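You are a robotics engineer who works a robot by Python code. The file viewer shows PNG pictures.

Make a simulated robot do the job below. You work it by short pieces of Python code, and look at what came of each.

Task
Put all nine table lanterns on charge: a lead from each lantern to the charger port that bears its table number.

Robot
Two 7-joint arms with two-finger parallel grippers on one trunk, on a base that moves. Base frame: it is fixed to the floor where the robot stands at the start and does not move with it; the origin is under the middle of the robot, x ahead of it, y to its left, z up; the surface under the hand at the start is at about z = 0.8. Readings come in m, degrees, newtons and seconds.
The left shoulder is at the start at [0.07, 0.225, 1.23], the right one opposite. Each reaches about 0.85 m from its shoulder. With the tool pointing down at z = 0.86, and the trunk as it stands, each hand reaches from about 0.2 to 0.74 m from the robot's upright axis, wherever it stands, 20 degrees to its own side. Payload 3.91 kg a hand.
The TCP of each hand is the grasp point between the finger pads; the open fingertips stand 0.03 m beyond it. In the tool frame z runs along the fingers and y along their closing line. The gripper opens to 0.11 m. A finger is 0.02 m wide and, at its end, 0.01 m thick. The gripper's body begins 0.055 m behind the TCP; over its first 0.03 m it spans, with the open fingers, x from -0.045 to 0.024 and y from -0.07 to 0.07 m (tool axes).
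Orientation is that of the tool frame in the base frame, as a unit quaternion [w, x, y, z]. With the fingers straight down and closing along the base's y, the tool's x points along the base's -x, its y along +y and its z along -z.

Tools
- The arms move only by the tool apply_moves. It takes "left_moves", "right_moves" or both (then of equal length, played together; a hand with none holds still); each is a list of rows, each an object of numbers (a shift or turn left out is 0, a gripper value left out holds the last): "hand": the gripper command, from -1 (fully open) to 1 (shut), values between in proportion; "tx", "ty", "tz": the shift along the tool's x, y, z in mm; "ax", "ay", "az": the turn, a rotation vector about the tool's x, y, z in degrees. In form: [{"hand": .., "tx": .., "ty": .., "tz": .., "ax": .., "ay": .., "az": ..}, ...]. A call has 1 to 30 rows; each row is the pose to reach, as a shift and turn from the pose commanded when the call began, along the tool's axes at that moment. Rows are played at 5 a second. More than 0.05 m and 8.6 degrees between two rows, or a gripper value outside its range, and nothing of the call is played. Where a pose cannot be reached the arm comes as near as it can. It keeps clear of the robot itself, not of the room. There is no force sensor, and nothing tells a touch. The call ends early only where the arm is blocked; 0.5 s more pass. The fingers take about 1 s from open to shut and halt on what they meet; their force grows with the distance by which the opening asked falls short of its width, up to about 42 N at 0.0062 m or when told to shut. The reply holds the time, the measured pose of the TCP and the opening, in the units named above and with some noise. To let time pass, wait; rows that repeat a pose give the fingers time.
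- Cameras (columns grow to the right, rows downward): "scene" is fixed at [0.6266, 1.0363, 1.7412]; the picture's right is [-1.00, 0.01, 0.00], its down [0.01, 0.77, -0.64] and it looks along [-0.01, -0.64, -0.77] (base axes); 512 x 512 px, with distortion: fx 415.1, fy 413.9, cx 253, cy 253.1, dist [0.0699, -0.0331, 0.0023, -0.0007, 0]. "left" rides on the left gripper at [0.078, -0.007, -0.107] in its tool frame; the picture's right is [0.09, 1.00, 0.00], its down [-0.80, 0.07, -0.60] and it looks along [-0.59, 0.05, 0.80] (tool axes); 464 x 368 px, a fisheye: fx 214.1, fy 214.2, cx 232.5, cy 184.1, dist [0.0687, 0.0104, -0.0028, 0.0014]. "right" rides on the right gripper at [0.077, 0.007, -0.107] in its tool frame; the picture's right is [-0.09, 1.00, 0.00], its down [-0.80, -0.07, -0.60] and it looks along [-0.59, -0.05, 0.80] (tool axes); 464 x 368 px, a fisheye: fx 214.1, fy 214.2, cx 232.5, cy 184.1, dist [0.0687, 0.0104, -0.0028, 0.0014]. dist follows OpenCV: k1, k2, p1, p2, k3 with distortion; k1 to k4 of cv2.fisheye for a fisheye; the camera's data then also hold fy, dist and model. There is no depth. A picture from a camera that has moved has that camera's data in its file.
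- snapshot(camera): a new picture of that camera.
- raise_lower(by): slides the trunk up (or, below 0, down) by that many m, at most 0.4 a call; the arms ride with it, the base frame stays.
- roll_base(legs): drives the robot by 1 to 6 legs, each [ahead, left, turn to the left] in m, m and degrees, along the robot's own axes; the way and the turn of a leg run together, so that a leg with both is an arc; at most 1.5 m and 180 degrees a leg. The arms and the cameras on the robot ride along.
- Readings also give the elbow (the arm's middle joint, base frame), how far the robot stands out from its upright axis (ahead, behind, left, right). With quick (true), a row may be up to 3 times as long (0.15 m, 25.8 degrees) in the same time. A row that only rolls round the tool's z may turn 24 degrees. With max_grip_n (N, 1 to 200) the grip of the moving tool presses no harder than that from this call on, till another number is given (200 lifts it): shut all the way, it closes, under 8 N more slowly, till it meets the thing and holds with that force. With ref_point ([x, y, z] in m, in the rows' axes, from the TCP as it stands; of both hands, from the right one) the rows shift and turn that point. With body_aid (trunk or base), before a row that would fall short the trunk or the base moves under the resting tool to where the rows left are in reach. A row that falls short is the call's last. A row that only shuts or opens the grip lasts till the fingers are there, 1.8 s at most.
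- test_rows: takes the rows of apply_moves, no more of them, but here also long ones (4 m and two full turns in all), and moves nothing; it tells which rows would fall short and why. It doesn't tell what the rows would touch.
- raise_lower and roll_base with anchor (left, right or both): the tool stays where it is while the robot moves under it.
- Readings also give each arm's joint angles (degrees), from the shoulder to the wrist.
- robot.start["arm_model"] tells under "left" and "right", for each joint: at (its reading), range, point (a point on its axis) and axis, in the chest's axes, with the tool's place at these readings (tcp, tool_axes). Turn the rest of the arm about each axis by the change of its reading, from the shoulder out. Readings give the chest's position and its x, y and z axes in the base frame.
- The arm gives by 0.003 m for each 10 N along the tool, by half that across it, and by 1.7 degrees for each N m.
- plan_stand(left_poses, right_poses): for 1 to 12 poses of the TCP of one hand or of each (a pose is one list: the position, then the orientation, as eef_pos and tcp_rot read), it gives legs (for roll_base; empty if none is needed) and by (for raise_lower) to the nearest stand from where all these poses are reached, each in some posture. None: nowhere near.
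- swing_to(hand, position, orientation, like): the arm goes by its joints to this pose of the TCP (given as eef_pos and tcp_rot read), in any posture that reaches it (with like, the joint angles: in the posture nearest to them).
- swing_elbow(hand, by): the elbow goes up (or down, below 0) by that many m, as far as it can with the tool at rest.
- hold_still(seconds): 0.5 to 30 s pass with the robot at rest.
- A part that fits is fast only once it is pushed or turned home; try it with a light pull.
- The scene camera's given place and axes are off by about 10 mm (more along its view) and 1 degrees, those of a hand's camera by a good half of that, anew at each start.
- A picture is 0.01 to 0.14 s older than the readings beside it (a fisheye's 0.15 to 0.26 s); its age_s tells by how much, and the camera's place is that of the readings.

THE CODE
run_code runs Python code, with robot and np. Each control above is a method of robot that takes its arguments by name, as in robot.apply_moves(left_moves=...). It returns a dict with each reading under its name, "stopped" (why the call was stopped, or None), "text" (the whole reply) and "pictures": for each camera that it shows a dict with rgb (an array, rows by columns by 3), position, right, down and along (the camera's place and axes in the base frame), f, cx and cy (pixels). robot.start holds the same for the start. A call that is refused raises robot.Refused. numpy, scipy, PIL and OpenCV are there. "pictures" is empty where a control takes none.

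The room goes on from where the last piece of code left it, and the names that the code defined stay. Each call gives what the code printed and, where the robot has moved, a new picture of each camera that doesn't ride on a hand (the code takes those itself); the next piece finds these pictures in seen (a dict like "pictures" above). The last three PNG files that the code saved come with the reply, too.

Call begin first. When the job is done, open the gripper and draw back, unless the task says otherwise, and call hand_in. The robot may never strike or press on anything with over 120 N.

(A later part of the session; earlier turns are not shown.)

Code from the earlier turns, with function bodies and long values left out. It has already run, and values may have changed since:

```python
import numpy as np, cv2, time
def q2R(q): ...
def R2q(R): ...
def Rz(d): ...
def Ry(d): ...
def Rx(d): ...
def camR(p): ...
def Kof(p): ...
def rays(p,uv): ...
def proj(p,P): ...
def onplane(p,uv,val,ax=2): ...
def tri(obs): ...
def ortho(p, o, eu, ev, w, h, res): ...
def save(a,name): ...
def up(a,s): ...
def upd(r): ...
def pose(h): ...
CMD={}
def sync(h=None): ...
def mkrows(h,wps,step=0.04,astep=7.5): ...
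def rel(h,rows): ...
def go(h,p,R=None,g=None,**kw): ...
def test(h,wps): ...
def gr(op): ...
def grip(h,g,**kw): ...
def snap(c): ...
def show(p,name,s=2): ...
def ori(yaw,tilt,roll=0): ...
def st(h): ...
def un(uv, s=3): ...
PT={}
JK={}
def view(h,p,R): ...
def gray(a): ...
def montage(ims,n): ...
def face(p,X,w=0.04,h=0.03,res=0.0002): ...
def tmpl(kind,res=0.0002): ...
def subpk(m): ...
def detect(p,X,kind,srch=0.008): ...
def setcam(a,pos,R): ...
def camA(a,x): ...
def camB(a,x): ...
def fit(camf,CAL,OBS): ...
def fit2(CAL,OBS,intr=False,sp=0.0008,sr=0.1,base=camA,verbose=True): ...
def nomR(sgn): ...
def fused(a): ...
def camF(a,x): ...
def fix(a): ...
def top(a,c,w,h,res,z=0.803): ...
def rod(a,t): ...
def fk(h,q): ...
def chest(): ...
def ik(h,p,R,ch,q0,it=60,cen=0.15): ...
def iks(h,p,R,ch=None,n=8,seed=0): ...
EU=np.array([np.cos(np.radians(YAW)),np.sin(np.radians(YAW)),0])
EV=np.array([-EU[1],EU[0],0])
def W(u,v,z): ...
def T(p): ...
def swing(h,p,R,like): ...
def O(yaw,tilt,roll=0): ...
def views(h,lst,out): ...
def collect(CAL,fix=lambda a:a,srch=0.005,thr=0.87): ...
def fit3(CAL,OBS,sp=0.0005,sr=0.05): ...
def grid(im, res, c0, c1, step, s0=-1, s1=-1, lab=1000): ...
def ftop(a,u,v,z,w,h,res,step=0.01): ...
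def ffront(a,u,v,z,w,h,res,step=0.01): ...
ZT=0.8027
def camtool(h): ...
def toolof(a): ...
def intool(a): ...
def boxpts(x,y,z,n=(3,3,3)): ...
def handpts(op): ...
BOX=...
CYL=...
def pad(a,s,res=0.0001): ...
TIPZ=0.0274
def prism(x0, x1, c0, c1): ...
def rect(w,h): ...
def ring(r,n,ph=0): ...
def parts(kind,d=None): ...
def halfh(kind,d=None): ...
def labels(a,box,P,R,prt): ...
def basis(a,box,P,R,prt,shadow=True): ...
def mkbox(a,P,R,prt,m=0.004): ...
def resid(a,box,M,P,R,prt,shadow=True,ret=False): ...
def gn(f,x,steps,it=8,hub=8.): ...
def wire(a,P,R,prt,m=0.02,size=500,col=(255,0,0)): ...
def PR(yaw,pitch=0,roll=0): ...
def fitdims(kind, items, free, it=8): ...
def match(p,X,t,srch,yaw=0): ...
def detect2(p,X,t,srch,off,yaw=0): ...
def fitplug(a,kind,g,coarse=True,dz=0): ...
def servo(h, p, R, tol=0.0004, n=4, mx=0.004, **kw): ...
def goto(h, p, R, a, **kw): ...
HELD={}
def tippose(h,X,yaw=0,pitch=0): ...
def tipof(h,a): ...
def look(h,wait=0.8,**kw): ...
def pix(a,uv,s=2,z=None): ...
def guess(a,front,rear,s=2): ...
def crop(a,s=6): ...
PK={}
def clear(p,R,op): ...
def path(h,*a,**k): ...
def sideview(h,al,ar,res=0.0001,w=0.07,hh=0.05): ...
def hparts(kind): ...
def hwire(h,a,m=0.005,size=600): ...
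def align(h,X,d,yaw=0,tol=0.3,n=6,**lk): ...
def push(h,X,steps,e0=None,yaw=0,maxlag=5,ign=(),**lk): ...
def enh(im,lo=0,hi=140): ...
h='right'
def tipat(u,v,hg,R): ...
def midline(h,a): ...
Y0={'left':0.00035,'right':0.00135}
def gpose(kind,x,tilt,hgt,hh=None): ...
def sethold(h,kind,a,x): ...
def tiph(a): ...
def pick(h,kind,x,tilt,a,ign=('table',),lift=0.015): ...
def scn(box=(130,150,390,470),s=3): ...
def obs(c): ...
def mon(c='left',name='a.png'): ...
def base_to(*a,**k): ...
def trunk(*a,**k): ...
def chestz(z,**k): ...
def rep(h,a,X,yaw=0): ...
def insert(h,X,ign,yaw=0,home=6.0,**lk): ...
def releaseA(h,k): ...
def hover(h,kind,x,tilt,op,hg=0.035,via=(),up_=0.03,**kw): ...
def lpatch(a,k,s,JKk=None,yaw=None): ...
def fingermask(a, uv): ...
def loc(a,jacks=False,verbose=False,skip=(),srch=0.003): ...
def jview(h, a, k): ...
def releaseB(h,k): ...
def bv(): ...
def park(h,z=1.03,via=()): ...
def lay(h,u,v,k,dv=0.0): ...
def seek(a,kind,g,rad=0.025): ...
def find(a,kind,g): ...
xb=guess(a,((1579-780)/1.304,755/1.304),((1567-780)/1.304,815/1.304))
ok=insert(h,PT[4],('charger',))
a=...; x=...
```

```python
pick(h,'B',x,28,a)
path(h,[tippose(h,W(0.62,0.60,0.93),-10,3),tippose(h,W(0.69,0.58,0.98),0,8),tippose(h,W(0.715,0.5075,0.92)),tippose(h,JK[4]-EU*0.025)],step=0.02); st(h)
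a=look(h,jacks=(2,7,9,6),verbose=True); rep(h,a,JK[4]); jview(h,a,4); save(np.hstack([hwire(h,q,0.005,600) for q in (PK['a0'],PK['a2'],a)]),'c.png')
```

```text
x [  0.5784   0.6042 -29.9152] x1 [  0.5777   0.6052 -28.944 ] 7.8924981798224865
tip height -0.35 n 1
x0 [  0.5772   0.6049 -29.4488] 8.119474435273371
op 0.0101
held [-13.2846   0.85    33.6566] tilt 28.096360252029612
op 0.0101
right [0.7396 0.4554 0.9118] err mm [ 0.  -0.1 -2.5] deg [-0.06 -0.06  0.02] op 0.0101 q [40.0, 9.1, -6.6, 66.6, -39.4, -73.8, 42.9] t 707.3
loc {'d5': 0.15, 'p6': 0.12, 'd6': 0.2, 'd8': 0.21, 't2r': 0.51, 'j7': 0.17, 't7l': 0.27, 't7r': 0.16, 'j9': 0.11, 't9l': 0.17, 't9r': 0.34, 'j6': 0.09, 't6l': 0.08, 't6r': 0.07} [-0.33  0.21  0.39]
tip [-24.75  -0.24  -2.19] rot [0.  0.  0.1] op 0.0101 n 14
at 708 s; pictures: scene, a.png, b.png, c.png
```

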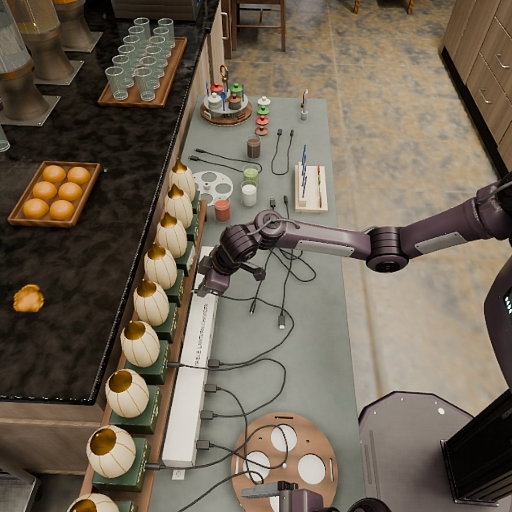

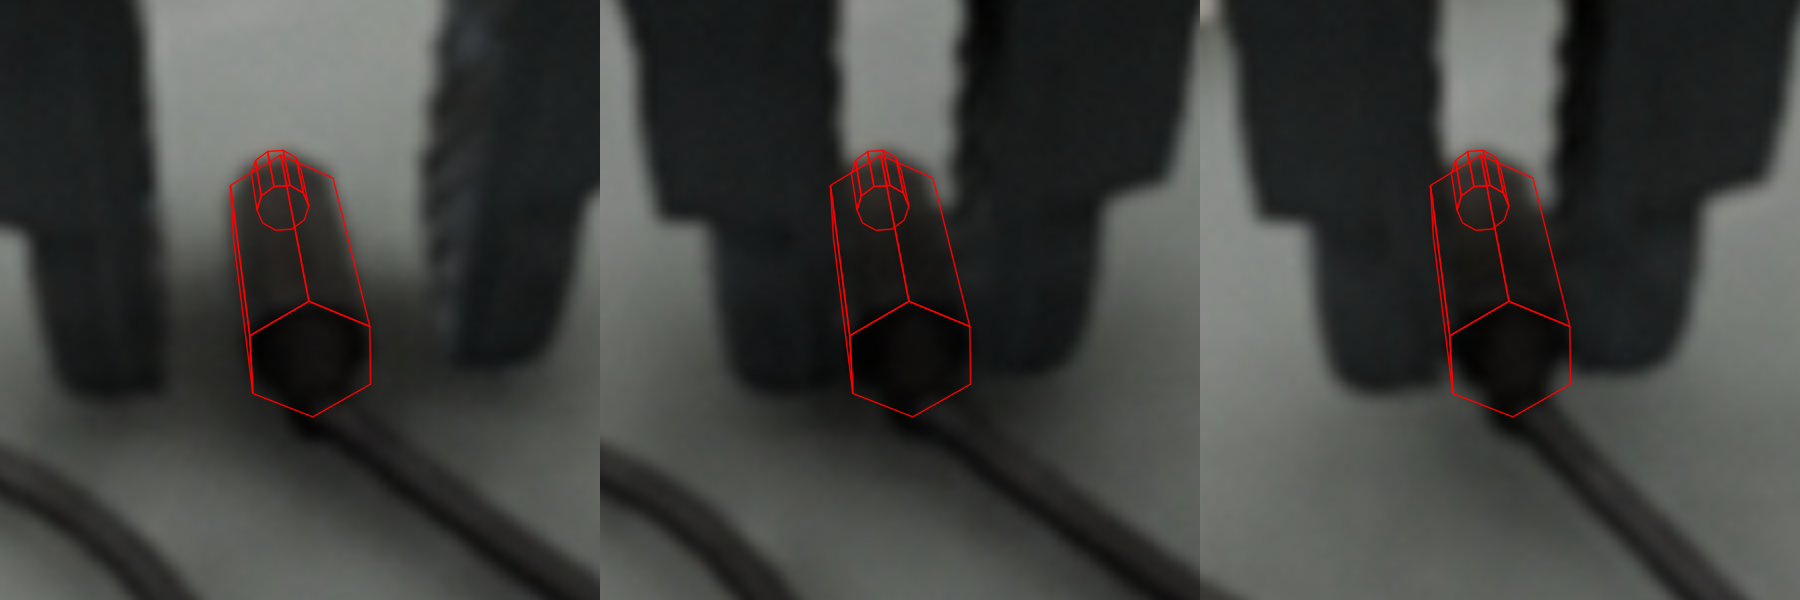

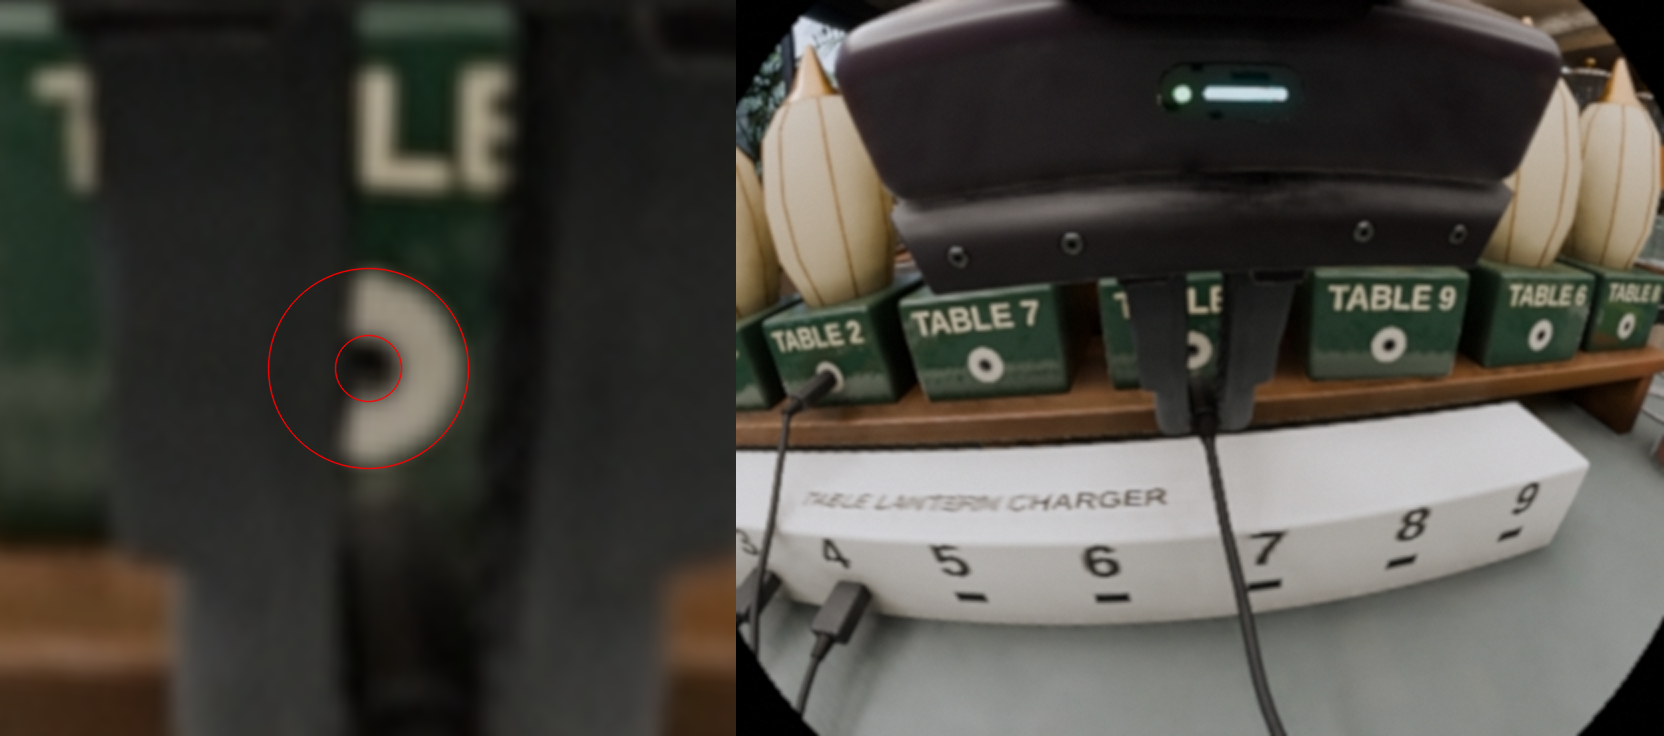

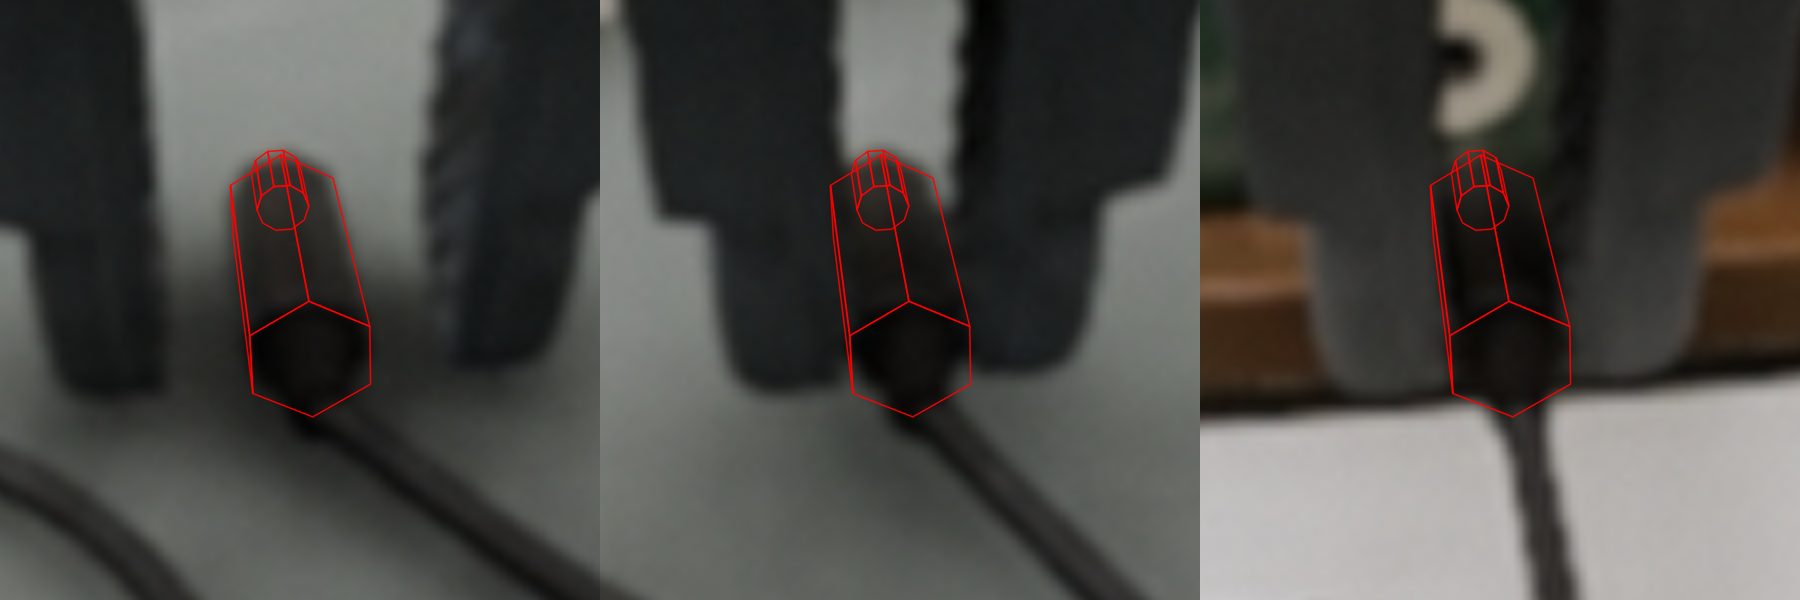

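```python
ok=insert(h,JK[4],('base4','globe4'),jacks=(2,7,9,6))
if ok:
    a=releaseB(h,4)
    path(h,[(W(0.63,0.50,1.0),O(0,35)),(W(0.58,0.42,0.98),O(30,25))]); a=look(h); st(h)
    save(np.hstack([scn(),cv2.resize(up(a['rgb'][::-1,::-1],2),(1210,960))]),'b.png')
```

```text
tip [-24.72  -0.13  -2.24] rot [0.  0.  0.1] op 0.0101 n 14
tip [-4.13  0.85  0.01] rot [-0.   0.2  0. ] op 0.0099 n 9
tip [-3.76  0.75 -0.01] rot [-0.   0.2  0.1] op 0.0099 n 9
tip [-4.12  0.51  0.02] rot [0.1 0.1 0.3] op 0.0099 n 9
tip [-4.17  0.38  0.07] rot [0.1 0.2 0.4] op 0.0099 n 9
tip [-1.73 -0.32  0.1 ] rot [0.1 0.4 0.4] op 0.0099 n 9    lag 0.56
tip [-0.04 -0.21  0.01] rot [0.  0.5 0.3] op 0.0099 n 9    lag 1.37
tip [ 1.16 -0.25  0.06] rot [0.  0.6 0.3] op 0.0099 n 9    lag 2.67
tip [ 4.26 -0.25  0.16] rot [0.  0.6 0.3] op 0.0099 n 8    lag 2.07
tip [ 5.42 -0.32  0.16] rot [0.  0.5 0.4] op 0.0099 n 8    lag 2.51
tip [ 5.47 -0.26  0.15] rot [-0.   0.9  0.3] op 0.0099 n 8    lag 4.06
tip [ 5.51 -0.27  0.14] rot [-0.   0.9  0.3] op 0.0099 n 8    lag 5.62
tip [ 5.55 -0.27  0.12] rot [-0.1  1.2  0.4] op 0.0099 n 8    lag 7.18
tip [ 5.47 -0.25  0.18] rot [0.  0.5 0.2] op 0.0099 n 8    lag 0.38
NOT HOME 5.552591736935062
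at 726 s; pictures: scene, a.png
```

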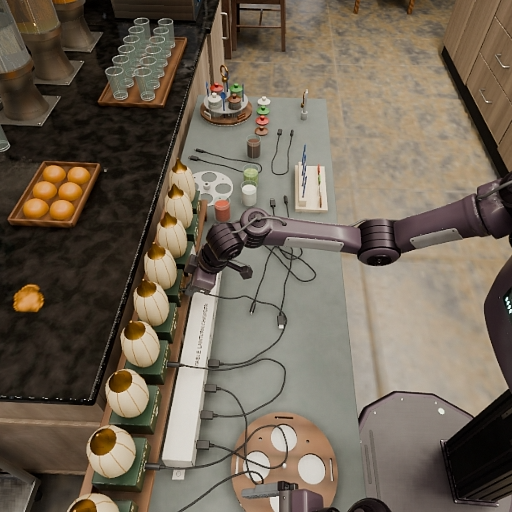

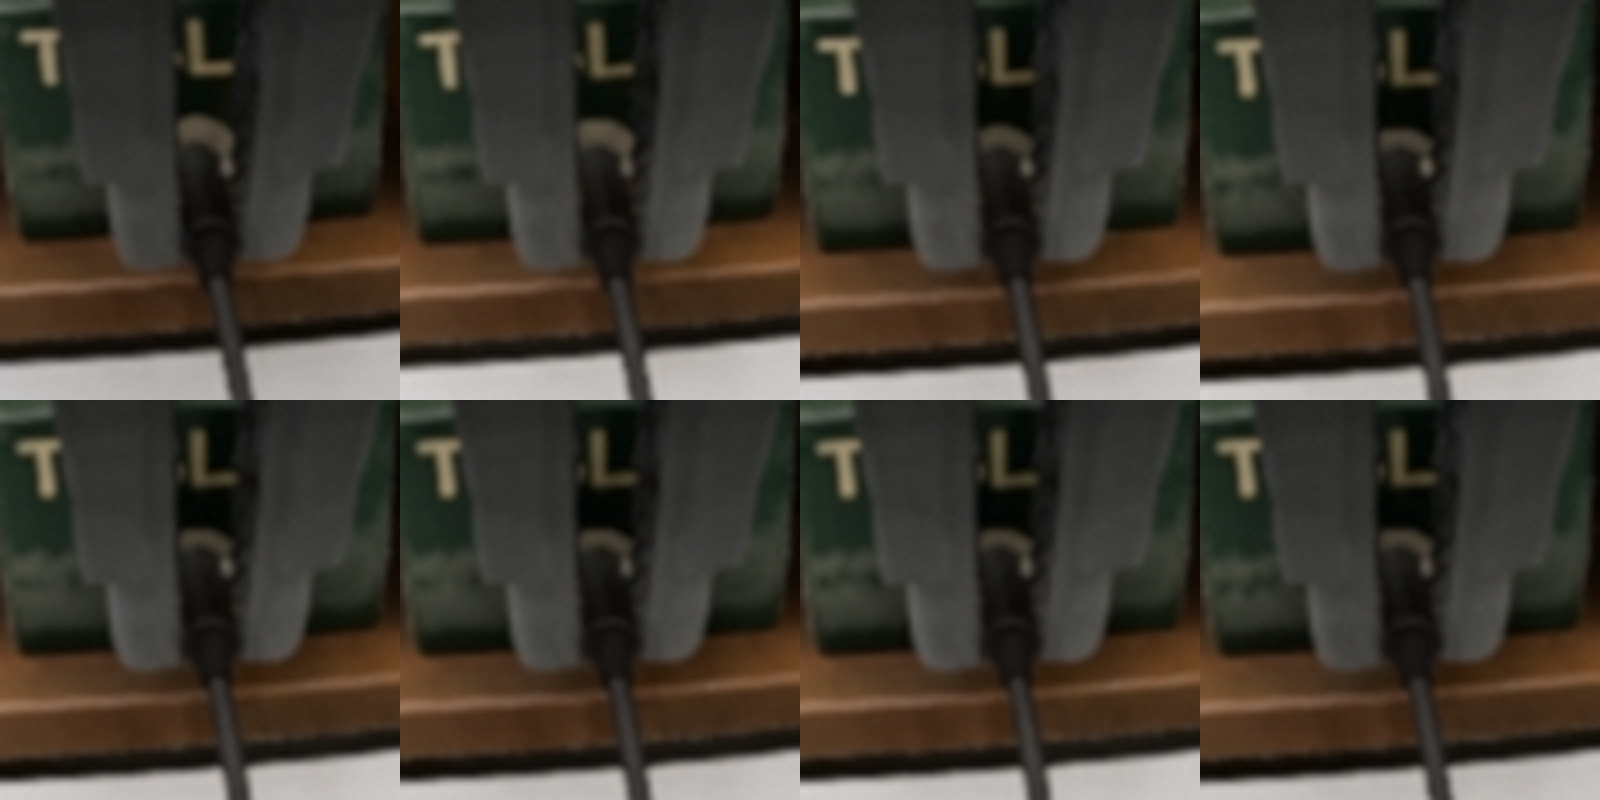

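```python
ig=('base4','globe4')
a,e=push(h,JK[4],[-1.6,1.8],None,0,9,ig,jacks=(2,7,9,6))
a=releaseB(h,4)
go(h,W(0.705,0.50,0.985),O(55,8)); b=look(h,jacks=True,verbose=True); st(h)
def topgap(a,k,w=0.06):
    im=ortho(a,JK[k]-EU*0.015,-EV,-EU,w,w,0.0001); return grid(im,0.0001,0,-0.015,0.005)
save(np.hstack([wire(b,JK[4],PR(0),hparts('B'),0.02,736),up(b['rgb'][::-1,::-1],2)]),'b.png')
save(np.hstack([enh(topgap(b,4),0,200),enh(topgap(b,2),0,200)]),'a.png')
```

```text
tip [ 5.43 -0.31  0.21] rot [0.2 0.1 0.3] op 0.0099 n 8
   lag -1.18
tip [ 5.39 -0.36  0.19] rot [0.1 0.4 0.4] op 0.0099 n 8
   lag 0.66
loc {'t2l': 0.18, 't2r': 0.32, 'j7': 0.22, 't7l': 0.2, 't4l': 0.58, 't4r': 0.47, 'j9': 0.09, 't9r': 0.33, 'j6': 0.01, 't6l': 0.1, 't6r': 0.02} [-0.5   0.41  0.24]
Traceback (most recent call last):
  File "code69", line 5, in <module>
    go(h,W(0.705,0.50,0.985),O(55,8)); b=look(h,jacks=True,verbose=True); st(h)
    ~~^^^^^^^^^^^^^^^^^^^^^^^^^^^^^^^
  File "code34", line 10, in path
    def path(h,*a,**k): CUR['h']=h; return _path0(h,*a,**k)
                                           ~~~~~~^^^^^^^^^^
RuntimeError: clearance 0.0026 body globe4 at [0.7036 0.5009 0.9806]
at 733 s; pictures: scene, a.png, c.png
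```

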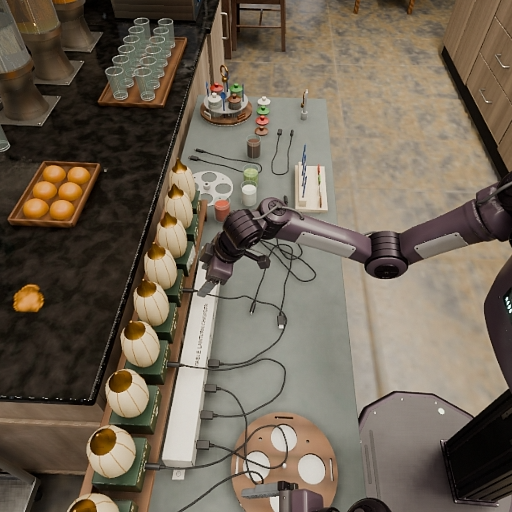

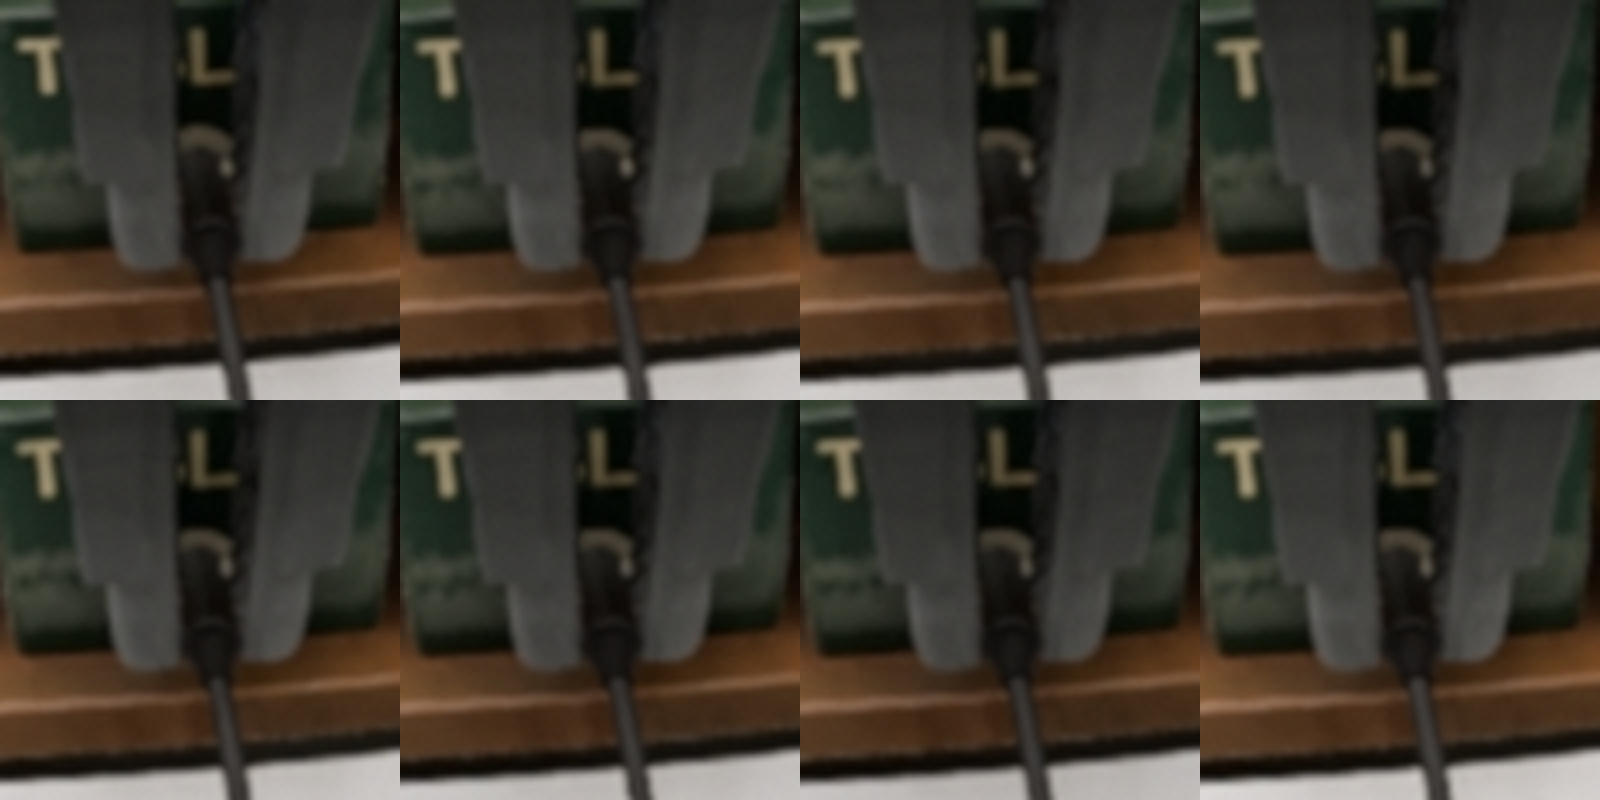

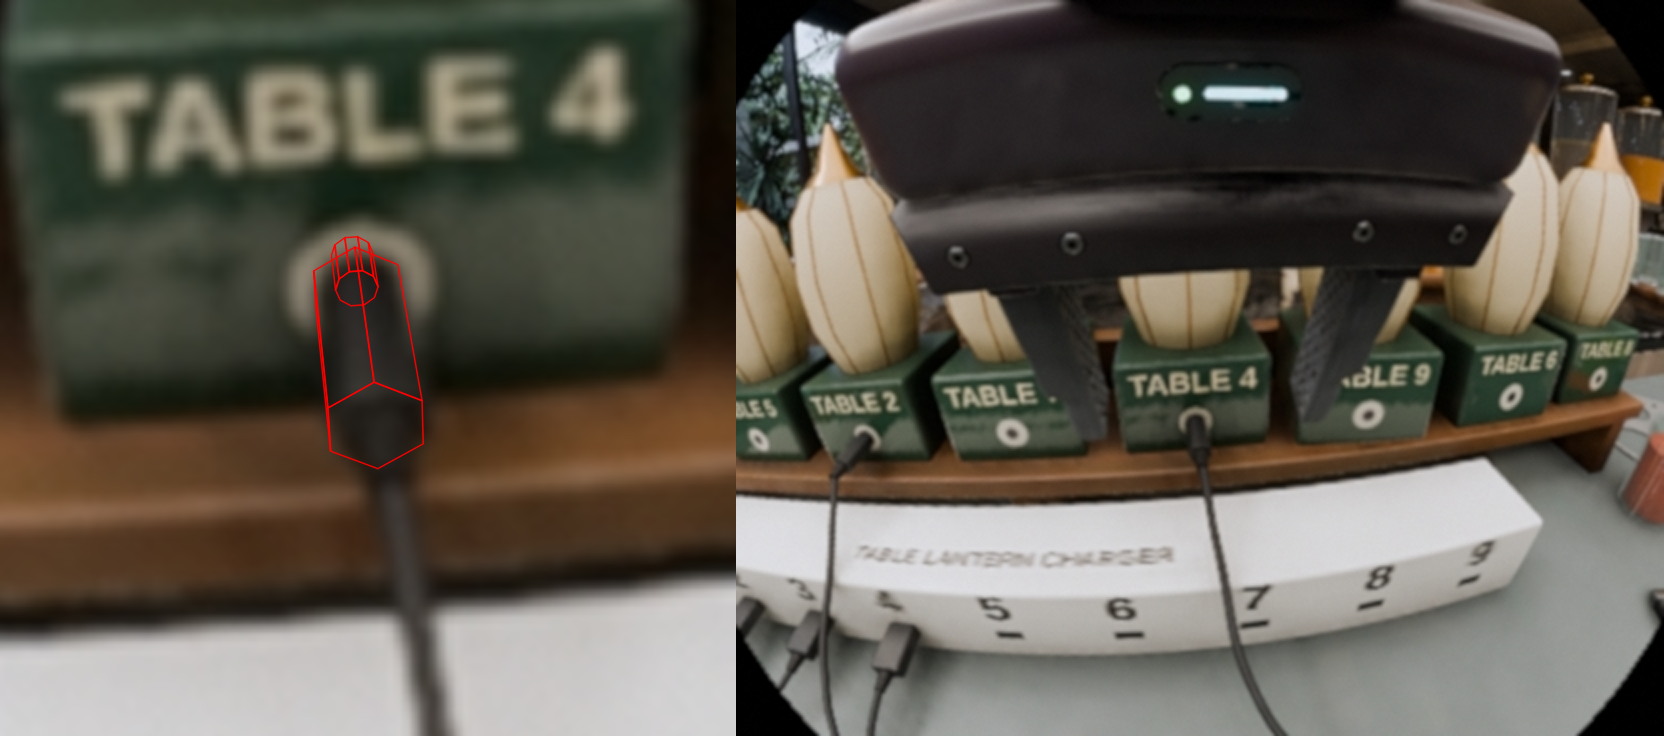

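```python
path(h,[(W(0.665,0.49,0.965),O(10,28)),(W(0.675,0.50,0.955),O(65,22))],mg=0.012); b=look(h,jacks=True,verbose=True); st(h)
def topgap(a,k,w=0.06):
    im=ortho(a,JK[k]-EU*0.015,-EV,-EU,w,w,0.0001); return grid(im,0.0001,0,-0.015,0.005)
save(np.hstack([wire(b,JK[4],PR(0),hparts('B'),0.02,736),up(b['rgb'][::-1,::-1],2)]),'b.png')
path(h,[(W(0.60,0.46,0.95),O(65,22)),(W(0.52,0.47,0.90),O(80,15))]); a=look(h); st(h)
save(np.hstack([scn(),cv2.resize(up(a['rgb'][::-1,::-1],2),(1210,960))]),'c.png')
```

```text
loc {'t4r': 0.45, 'j9': 0.04, 't9l': 0.5, 't9r': 0.19} [ 0.16 -0.09  0.16]
right [0.7083 0.4506 0.9551] err mm [-0.3 -0.5  0.1] deg [-0.06  0.15  0.04] op 0.0698 q [52.9, -7.1, 36.0, 56.2, -48.1, -103.4, -37.5] t 736.9
right [0.5507 0.4318 0.899 ] err mm [-1.2 -0.3 -1. ] deg [ 0.13 -0.17 -0.31] op 0.0698 q [19.8, -9.5, 18.1, 97.9, 1.5, -115.2, -95.4] t 741.1
at 741 s; pictures: scene, b.png, c.png
```

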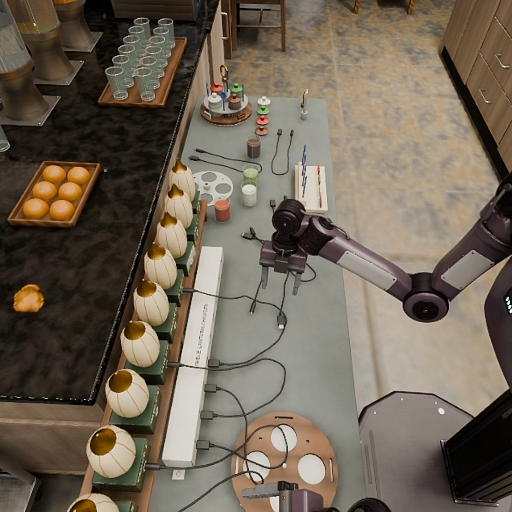

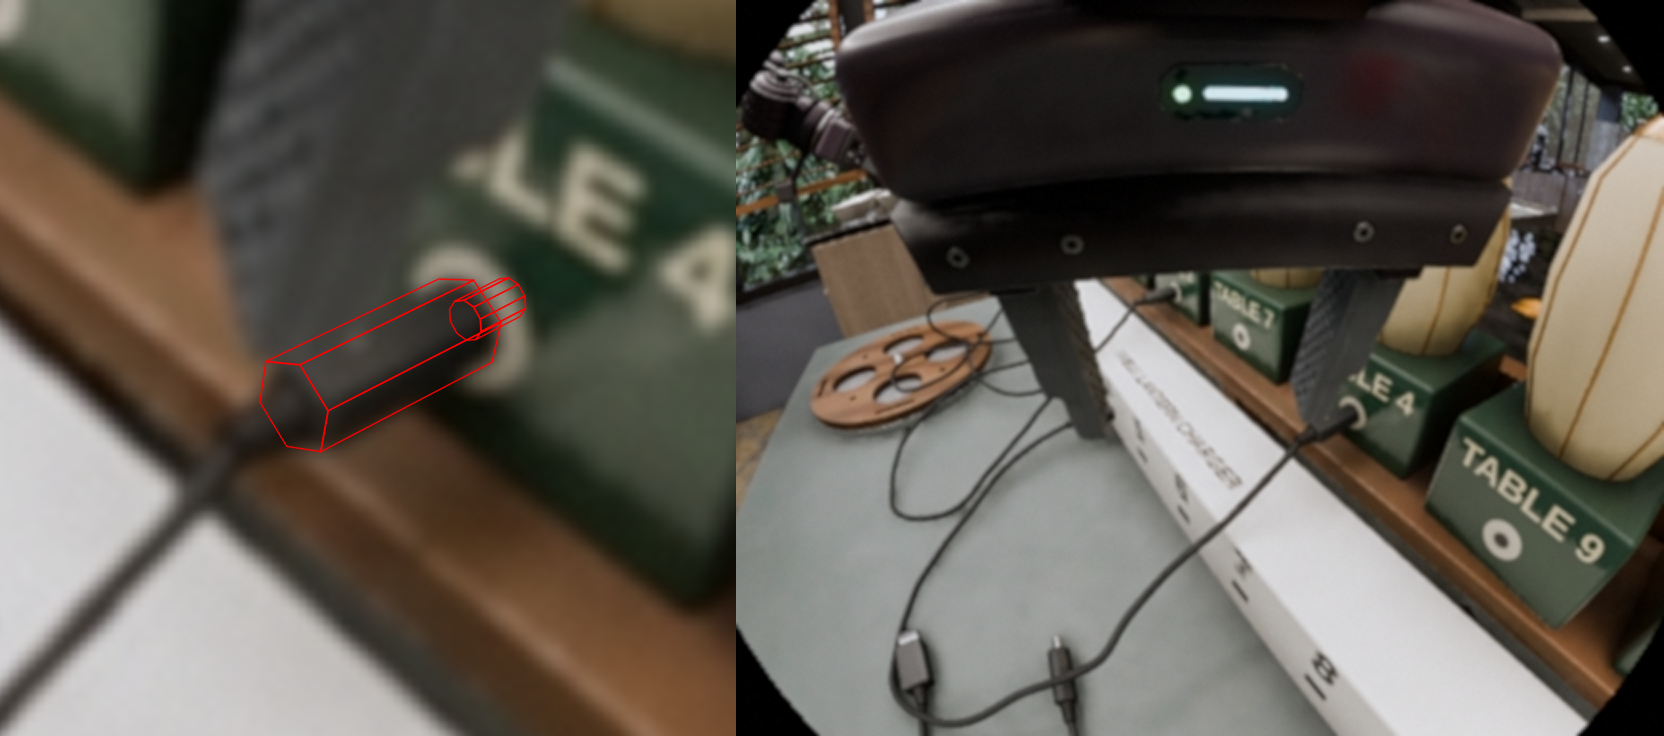

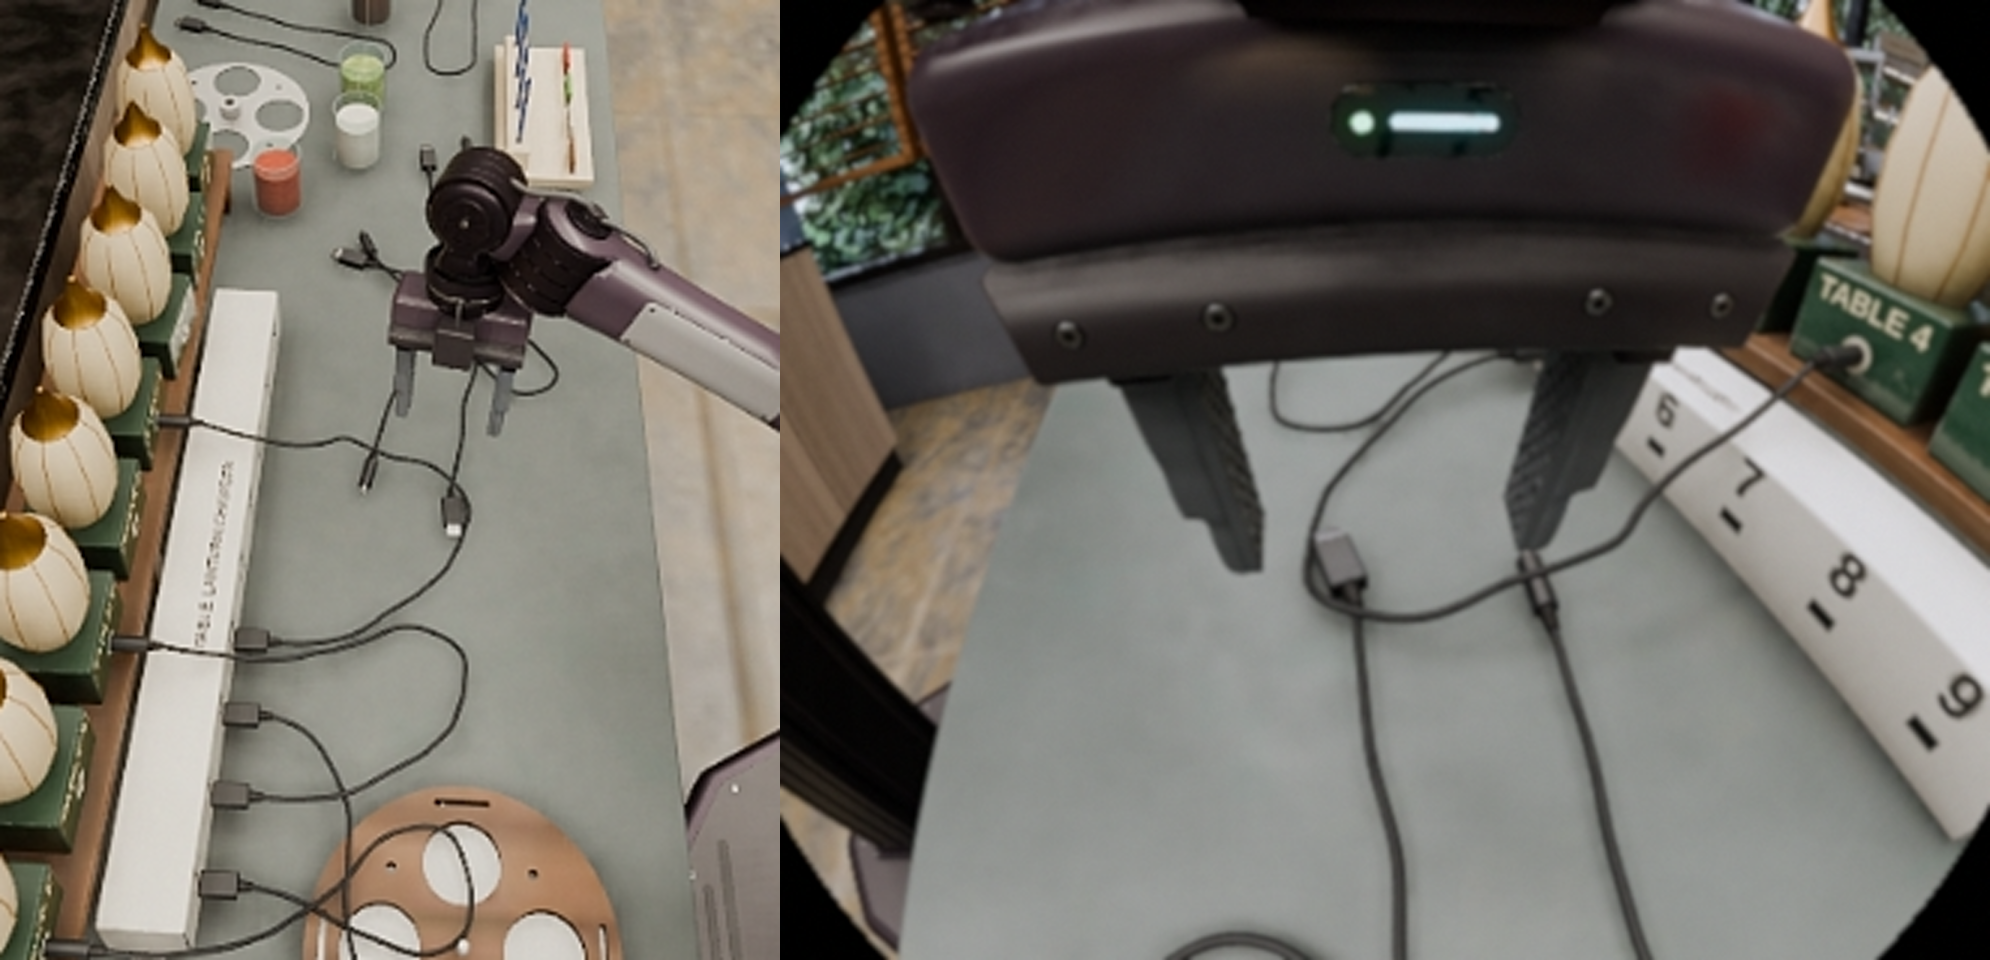

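```python
QN=[65,45,-80,95,-60,-25,115]
path(h,[(W(0.58,0.45,1.05),O(20,45))]); st(h)
swing(h,W(0.58,0.42,1.05),O(0,50),[70,55,-75,110,-50,-35,120]); upd(robot.hold_still(seconds=0.5)); sync()
base_to(0,0.58); grip(h,-1)
a=loc(view(h,W(0.60,0.30,0.96),O(0,0))); st(h)
b=loc(view(h,W(0.62,0.12,0.98),O(0,0))); st(h)
save(ftop(a,0.53,0.35,ZT+0.003,0.55,0.36,0.0003,0.02),'a.png'); save(ftop(b,0.56,0.08,ZT+0.003,0.55,0.40,0.0003,0.02),'b.png')
```

```text
right [0.6117 0.407  1.0501] err mm [ 1.4 -0.9  0.1] deg [ 0.23  0.18 -0.05] op 0.0698 q [26.8, -11.8, 14.6, 112.4, 41.4, -100.3, -72.7] t 744.0
like [ 70.  73. -68. 116. -52. -33. 117.] 2.817089738407051e-16 28.267812480671182 [0.1864 0.1981 1.2022]
right [0.6082 0.3789 1.0509] err mm [-0.   0.9  0.9] deg [-0.   -0.05  0.26] op 0.0698 q [66.4, 73.6, -63.6, 116.3, -52.2, -33.5, 115.8] t 748.9
base [0.0033 0.5739] 0.25
right [0.6193 0.2563 0.9618] err mm [-0.4 -0.6  1.8] deg [0.   0.11 0.15] op 0.11 q [95.2, 34.9, -101.6, 63.4, -84.0, 7.6, 118.2] t 756.0
right [0.6246 0.0759 0.9805] err mm [-2.3 -0.   0.5] deg [0.   0.11 0.15] op 0.11 q [101.4, 32.0, -131.5, 33.8, -77.4, 34.7, 91.9] t 758.7
at 759 s; pictures: scene, a.png, b.png
```

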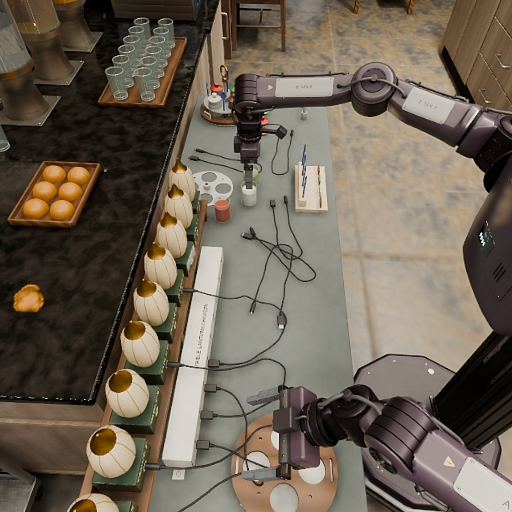

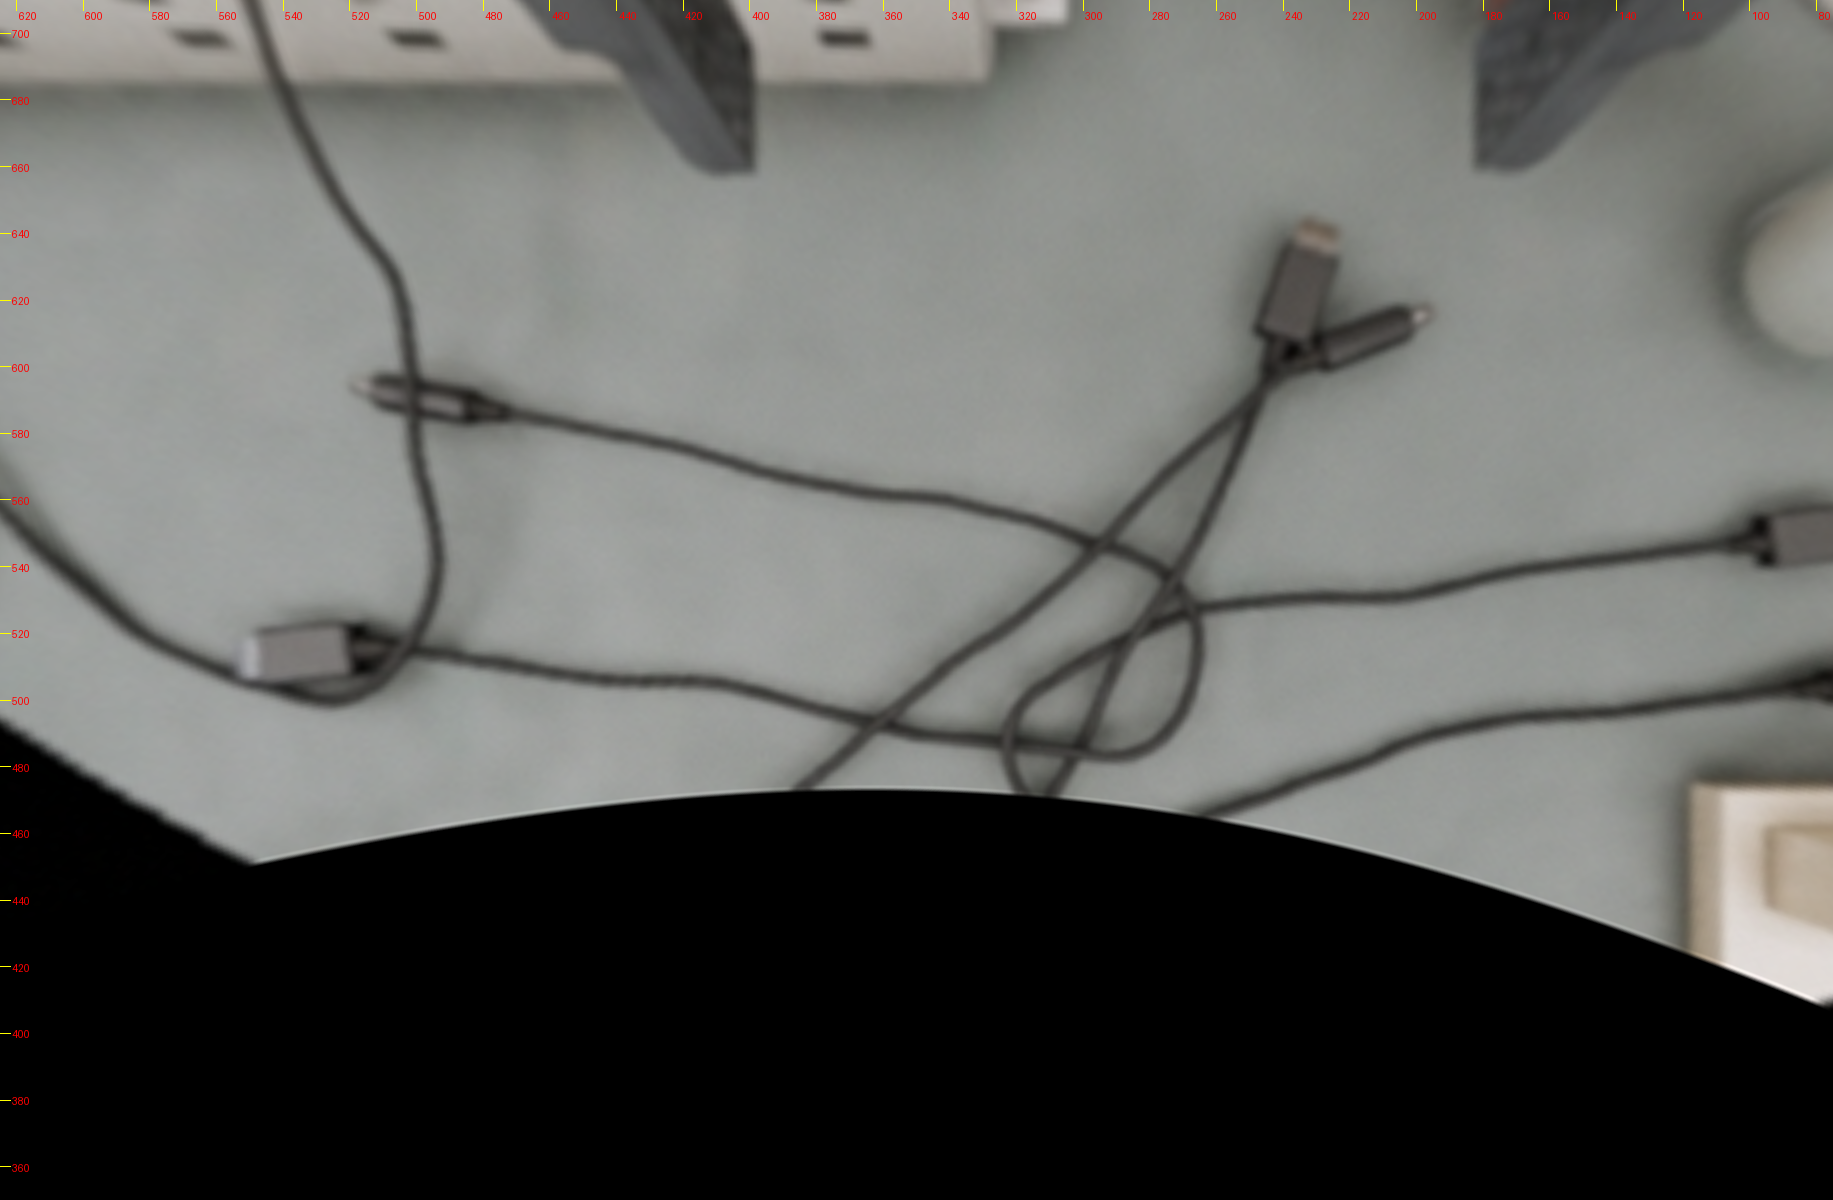

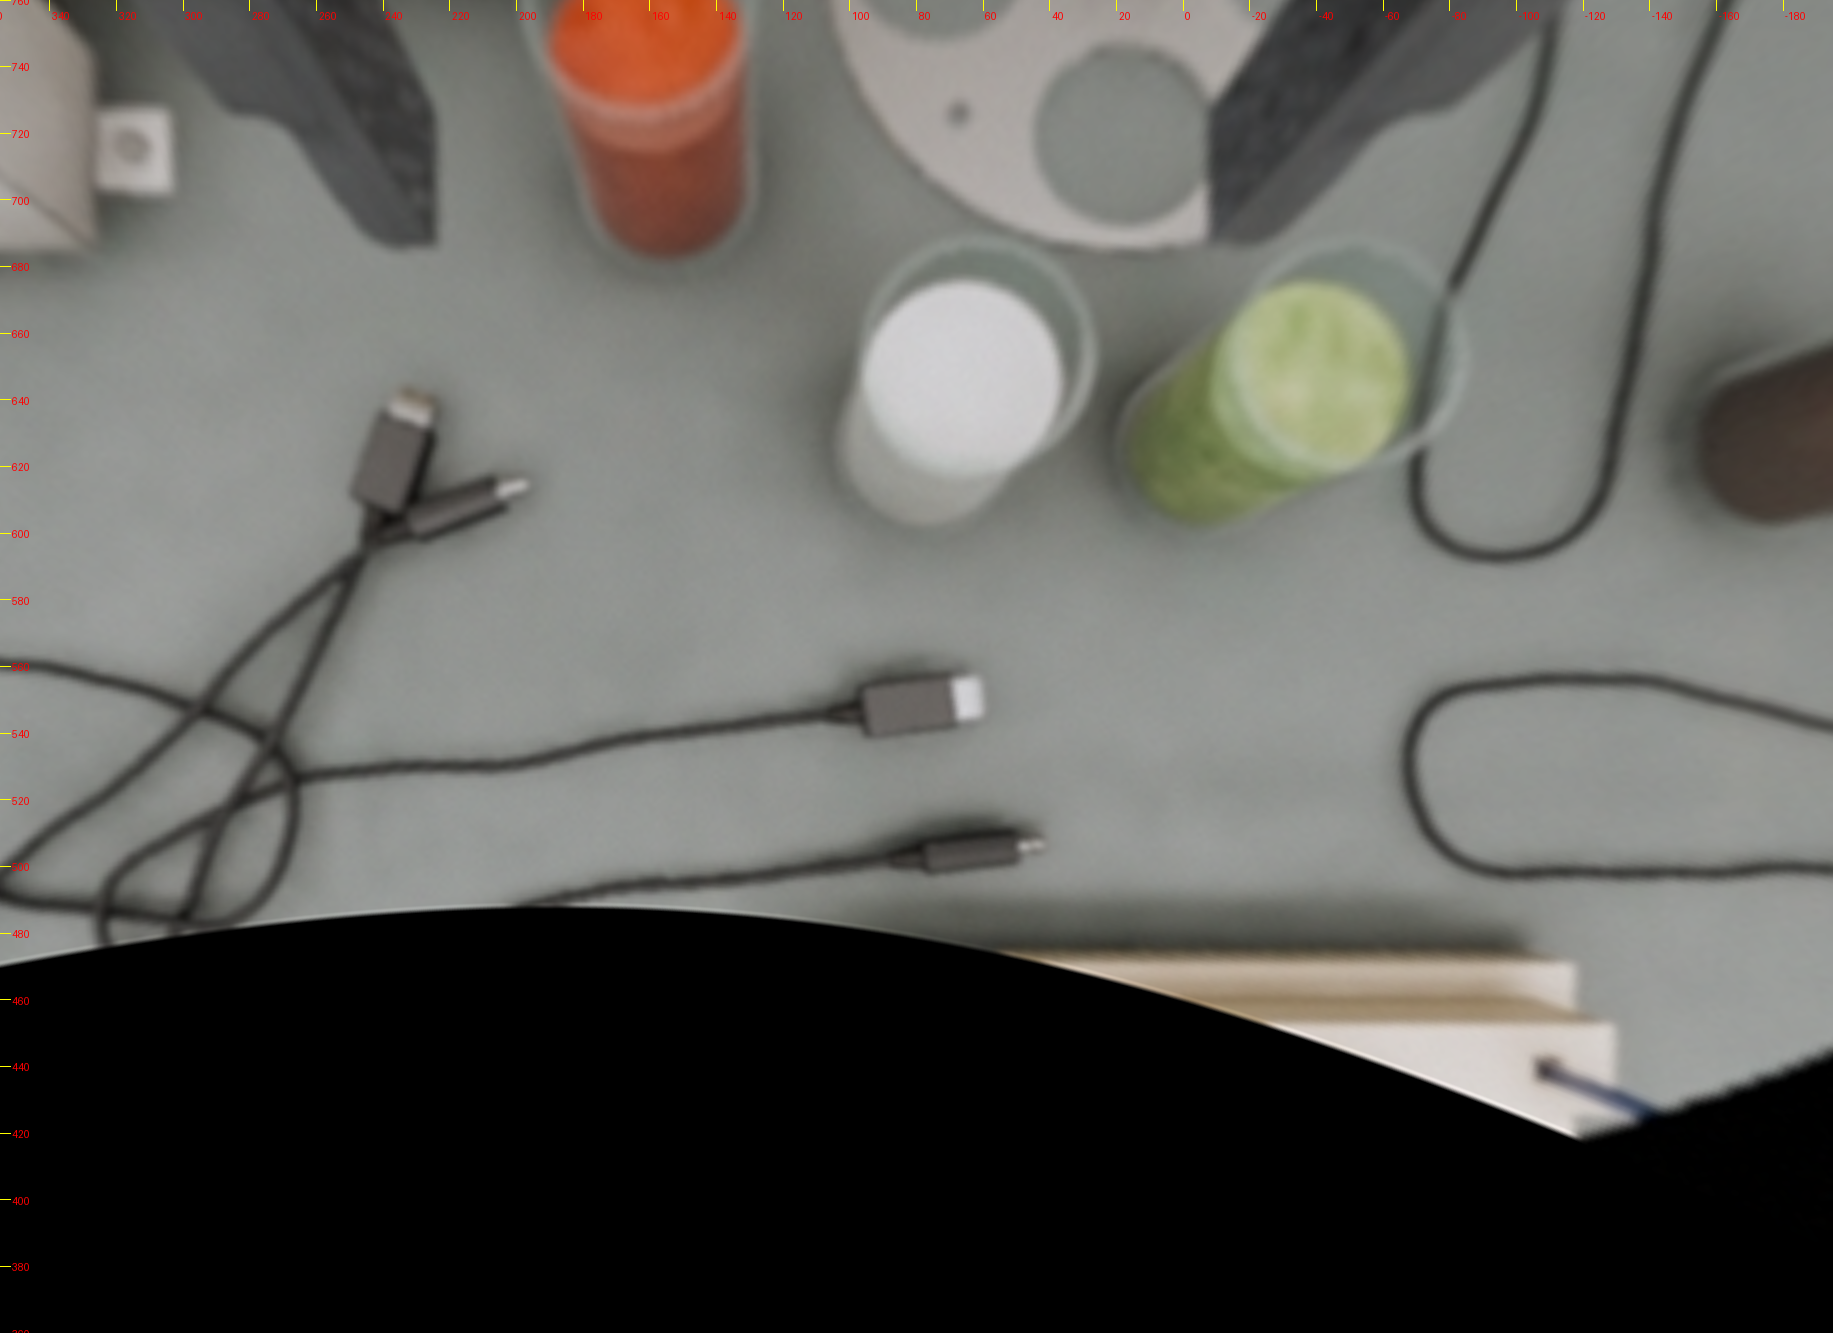

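```python
CYL.update(red=(0.707,0.155,0.028,0.88),white=(0.626,0.078,0.028,0.88),green=(0.626,-0.006,0.028,0.88),brown=(0.627,-0.177,0.028,0.88))
BOX['stand']=((0.355,0.478),(-0.11,0.12),(0,0.84)); BOX['spoons']=((0.425,0.455),(-0.11,0.11),(0,0.94))
xB=fitplug(b,'B',[0.613,0.204,-71],False); print(xB[:2]); xA=fitplug(a,'A',[0.635,0.230,-15],False); print(xA[:2])
def vpose(h,u,v,yaw,hg,tilt=0):
    R=O(yaw,tilt); return W(u,v,ZT+hg)-R@[0,Y0[h],TIPZ],R
def vhover(h,u,v,yaw,op,hg=0.02,tilt=0):
    grip(h,gr(op)); path(h,[vpose(h,u,v,yaw,0.10,tilt),vpose(h,u,v,yaw,hg,tilt)]); a=look(h); st(h)
    im=ftop(a,u,v,ZT+0.003,0.1,0.1,0.000125); R=O(yaw,0)
    for s in (1,-1):
        q=T(np.array([[x_,s*y_,0] for x_,y_ in ((-0.01,op/2),(0.01,op/2),(0.01,op/2+0.01),(-0.01,op/2+0.01))])@R.T)
        cv2.polylines(im,[np.round(np.c_[400-q[:,1]/0.000125,400-q[:,0]/0.000125]).astype(np.int32)],True,(0,255,0),1)
    save(np.hstack([im,cv2.resize(up(a['rgb'][::-1,::-1],2),(1009,800))]),'b.png'); return a
xb=xB[0]; d=np.array([np.cos(np.radians(xb[2])),np.sin(np.radians(xb[2]))]); g=xb[:2]-d*0.001
a=vhover(h,g[0],g[1],xb[2]+180,0.018,0.03)
```

```text
(array([  0.6135,   0.2045, -72.24  ]), np.float64(12.01374953582475))
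(array([ 0.6339,  0.2331, -9.7505]), np.float64(9.38887481833387))
right [0.6273 0.161  0.8618] err mm [ 0.3 -0.8  1.7] deg [0.16 0.02 0.19] op 0.0185 q [93.5, 32.2, -127.6, 49.8, -62.9, 24.8, 4.7] t 765.4
at 765 s; pictures: scene, b.png
```

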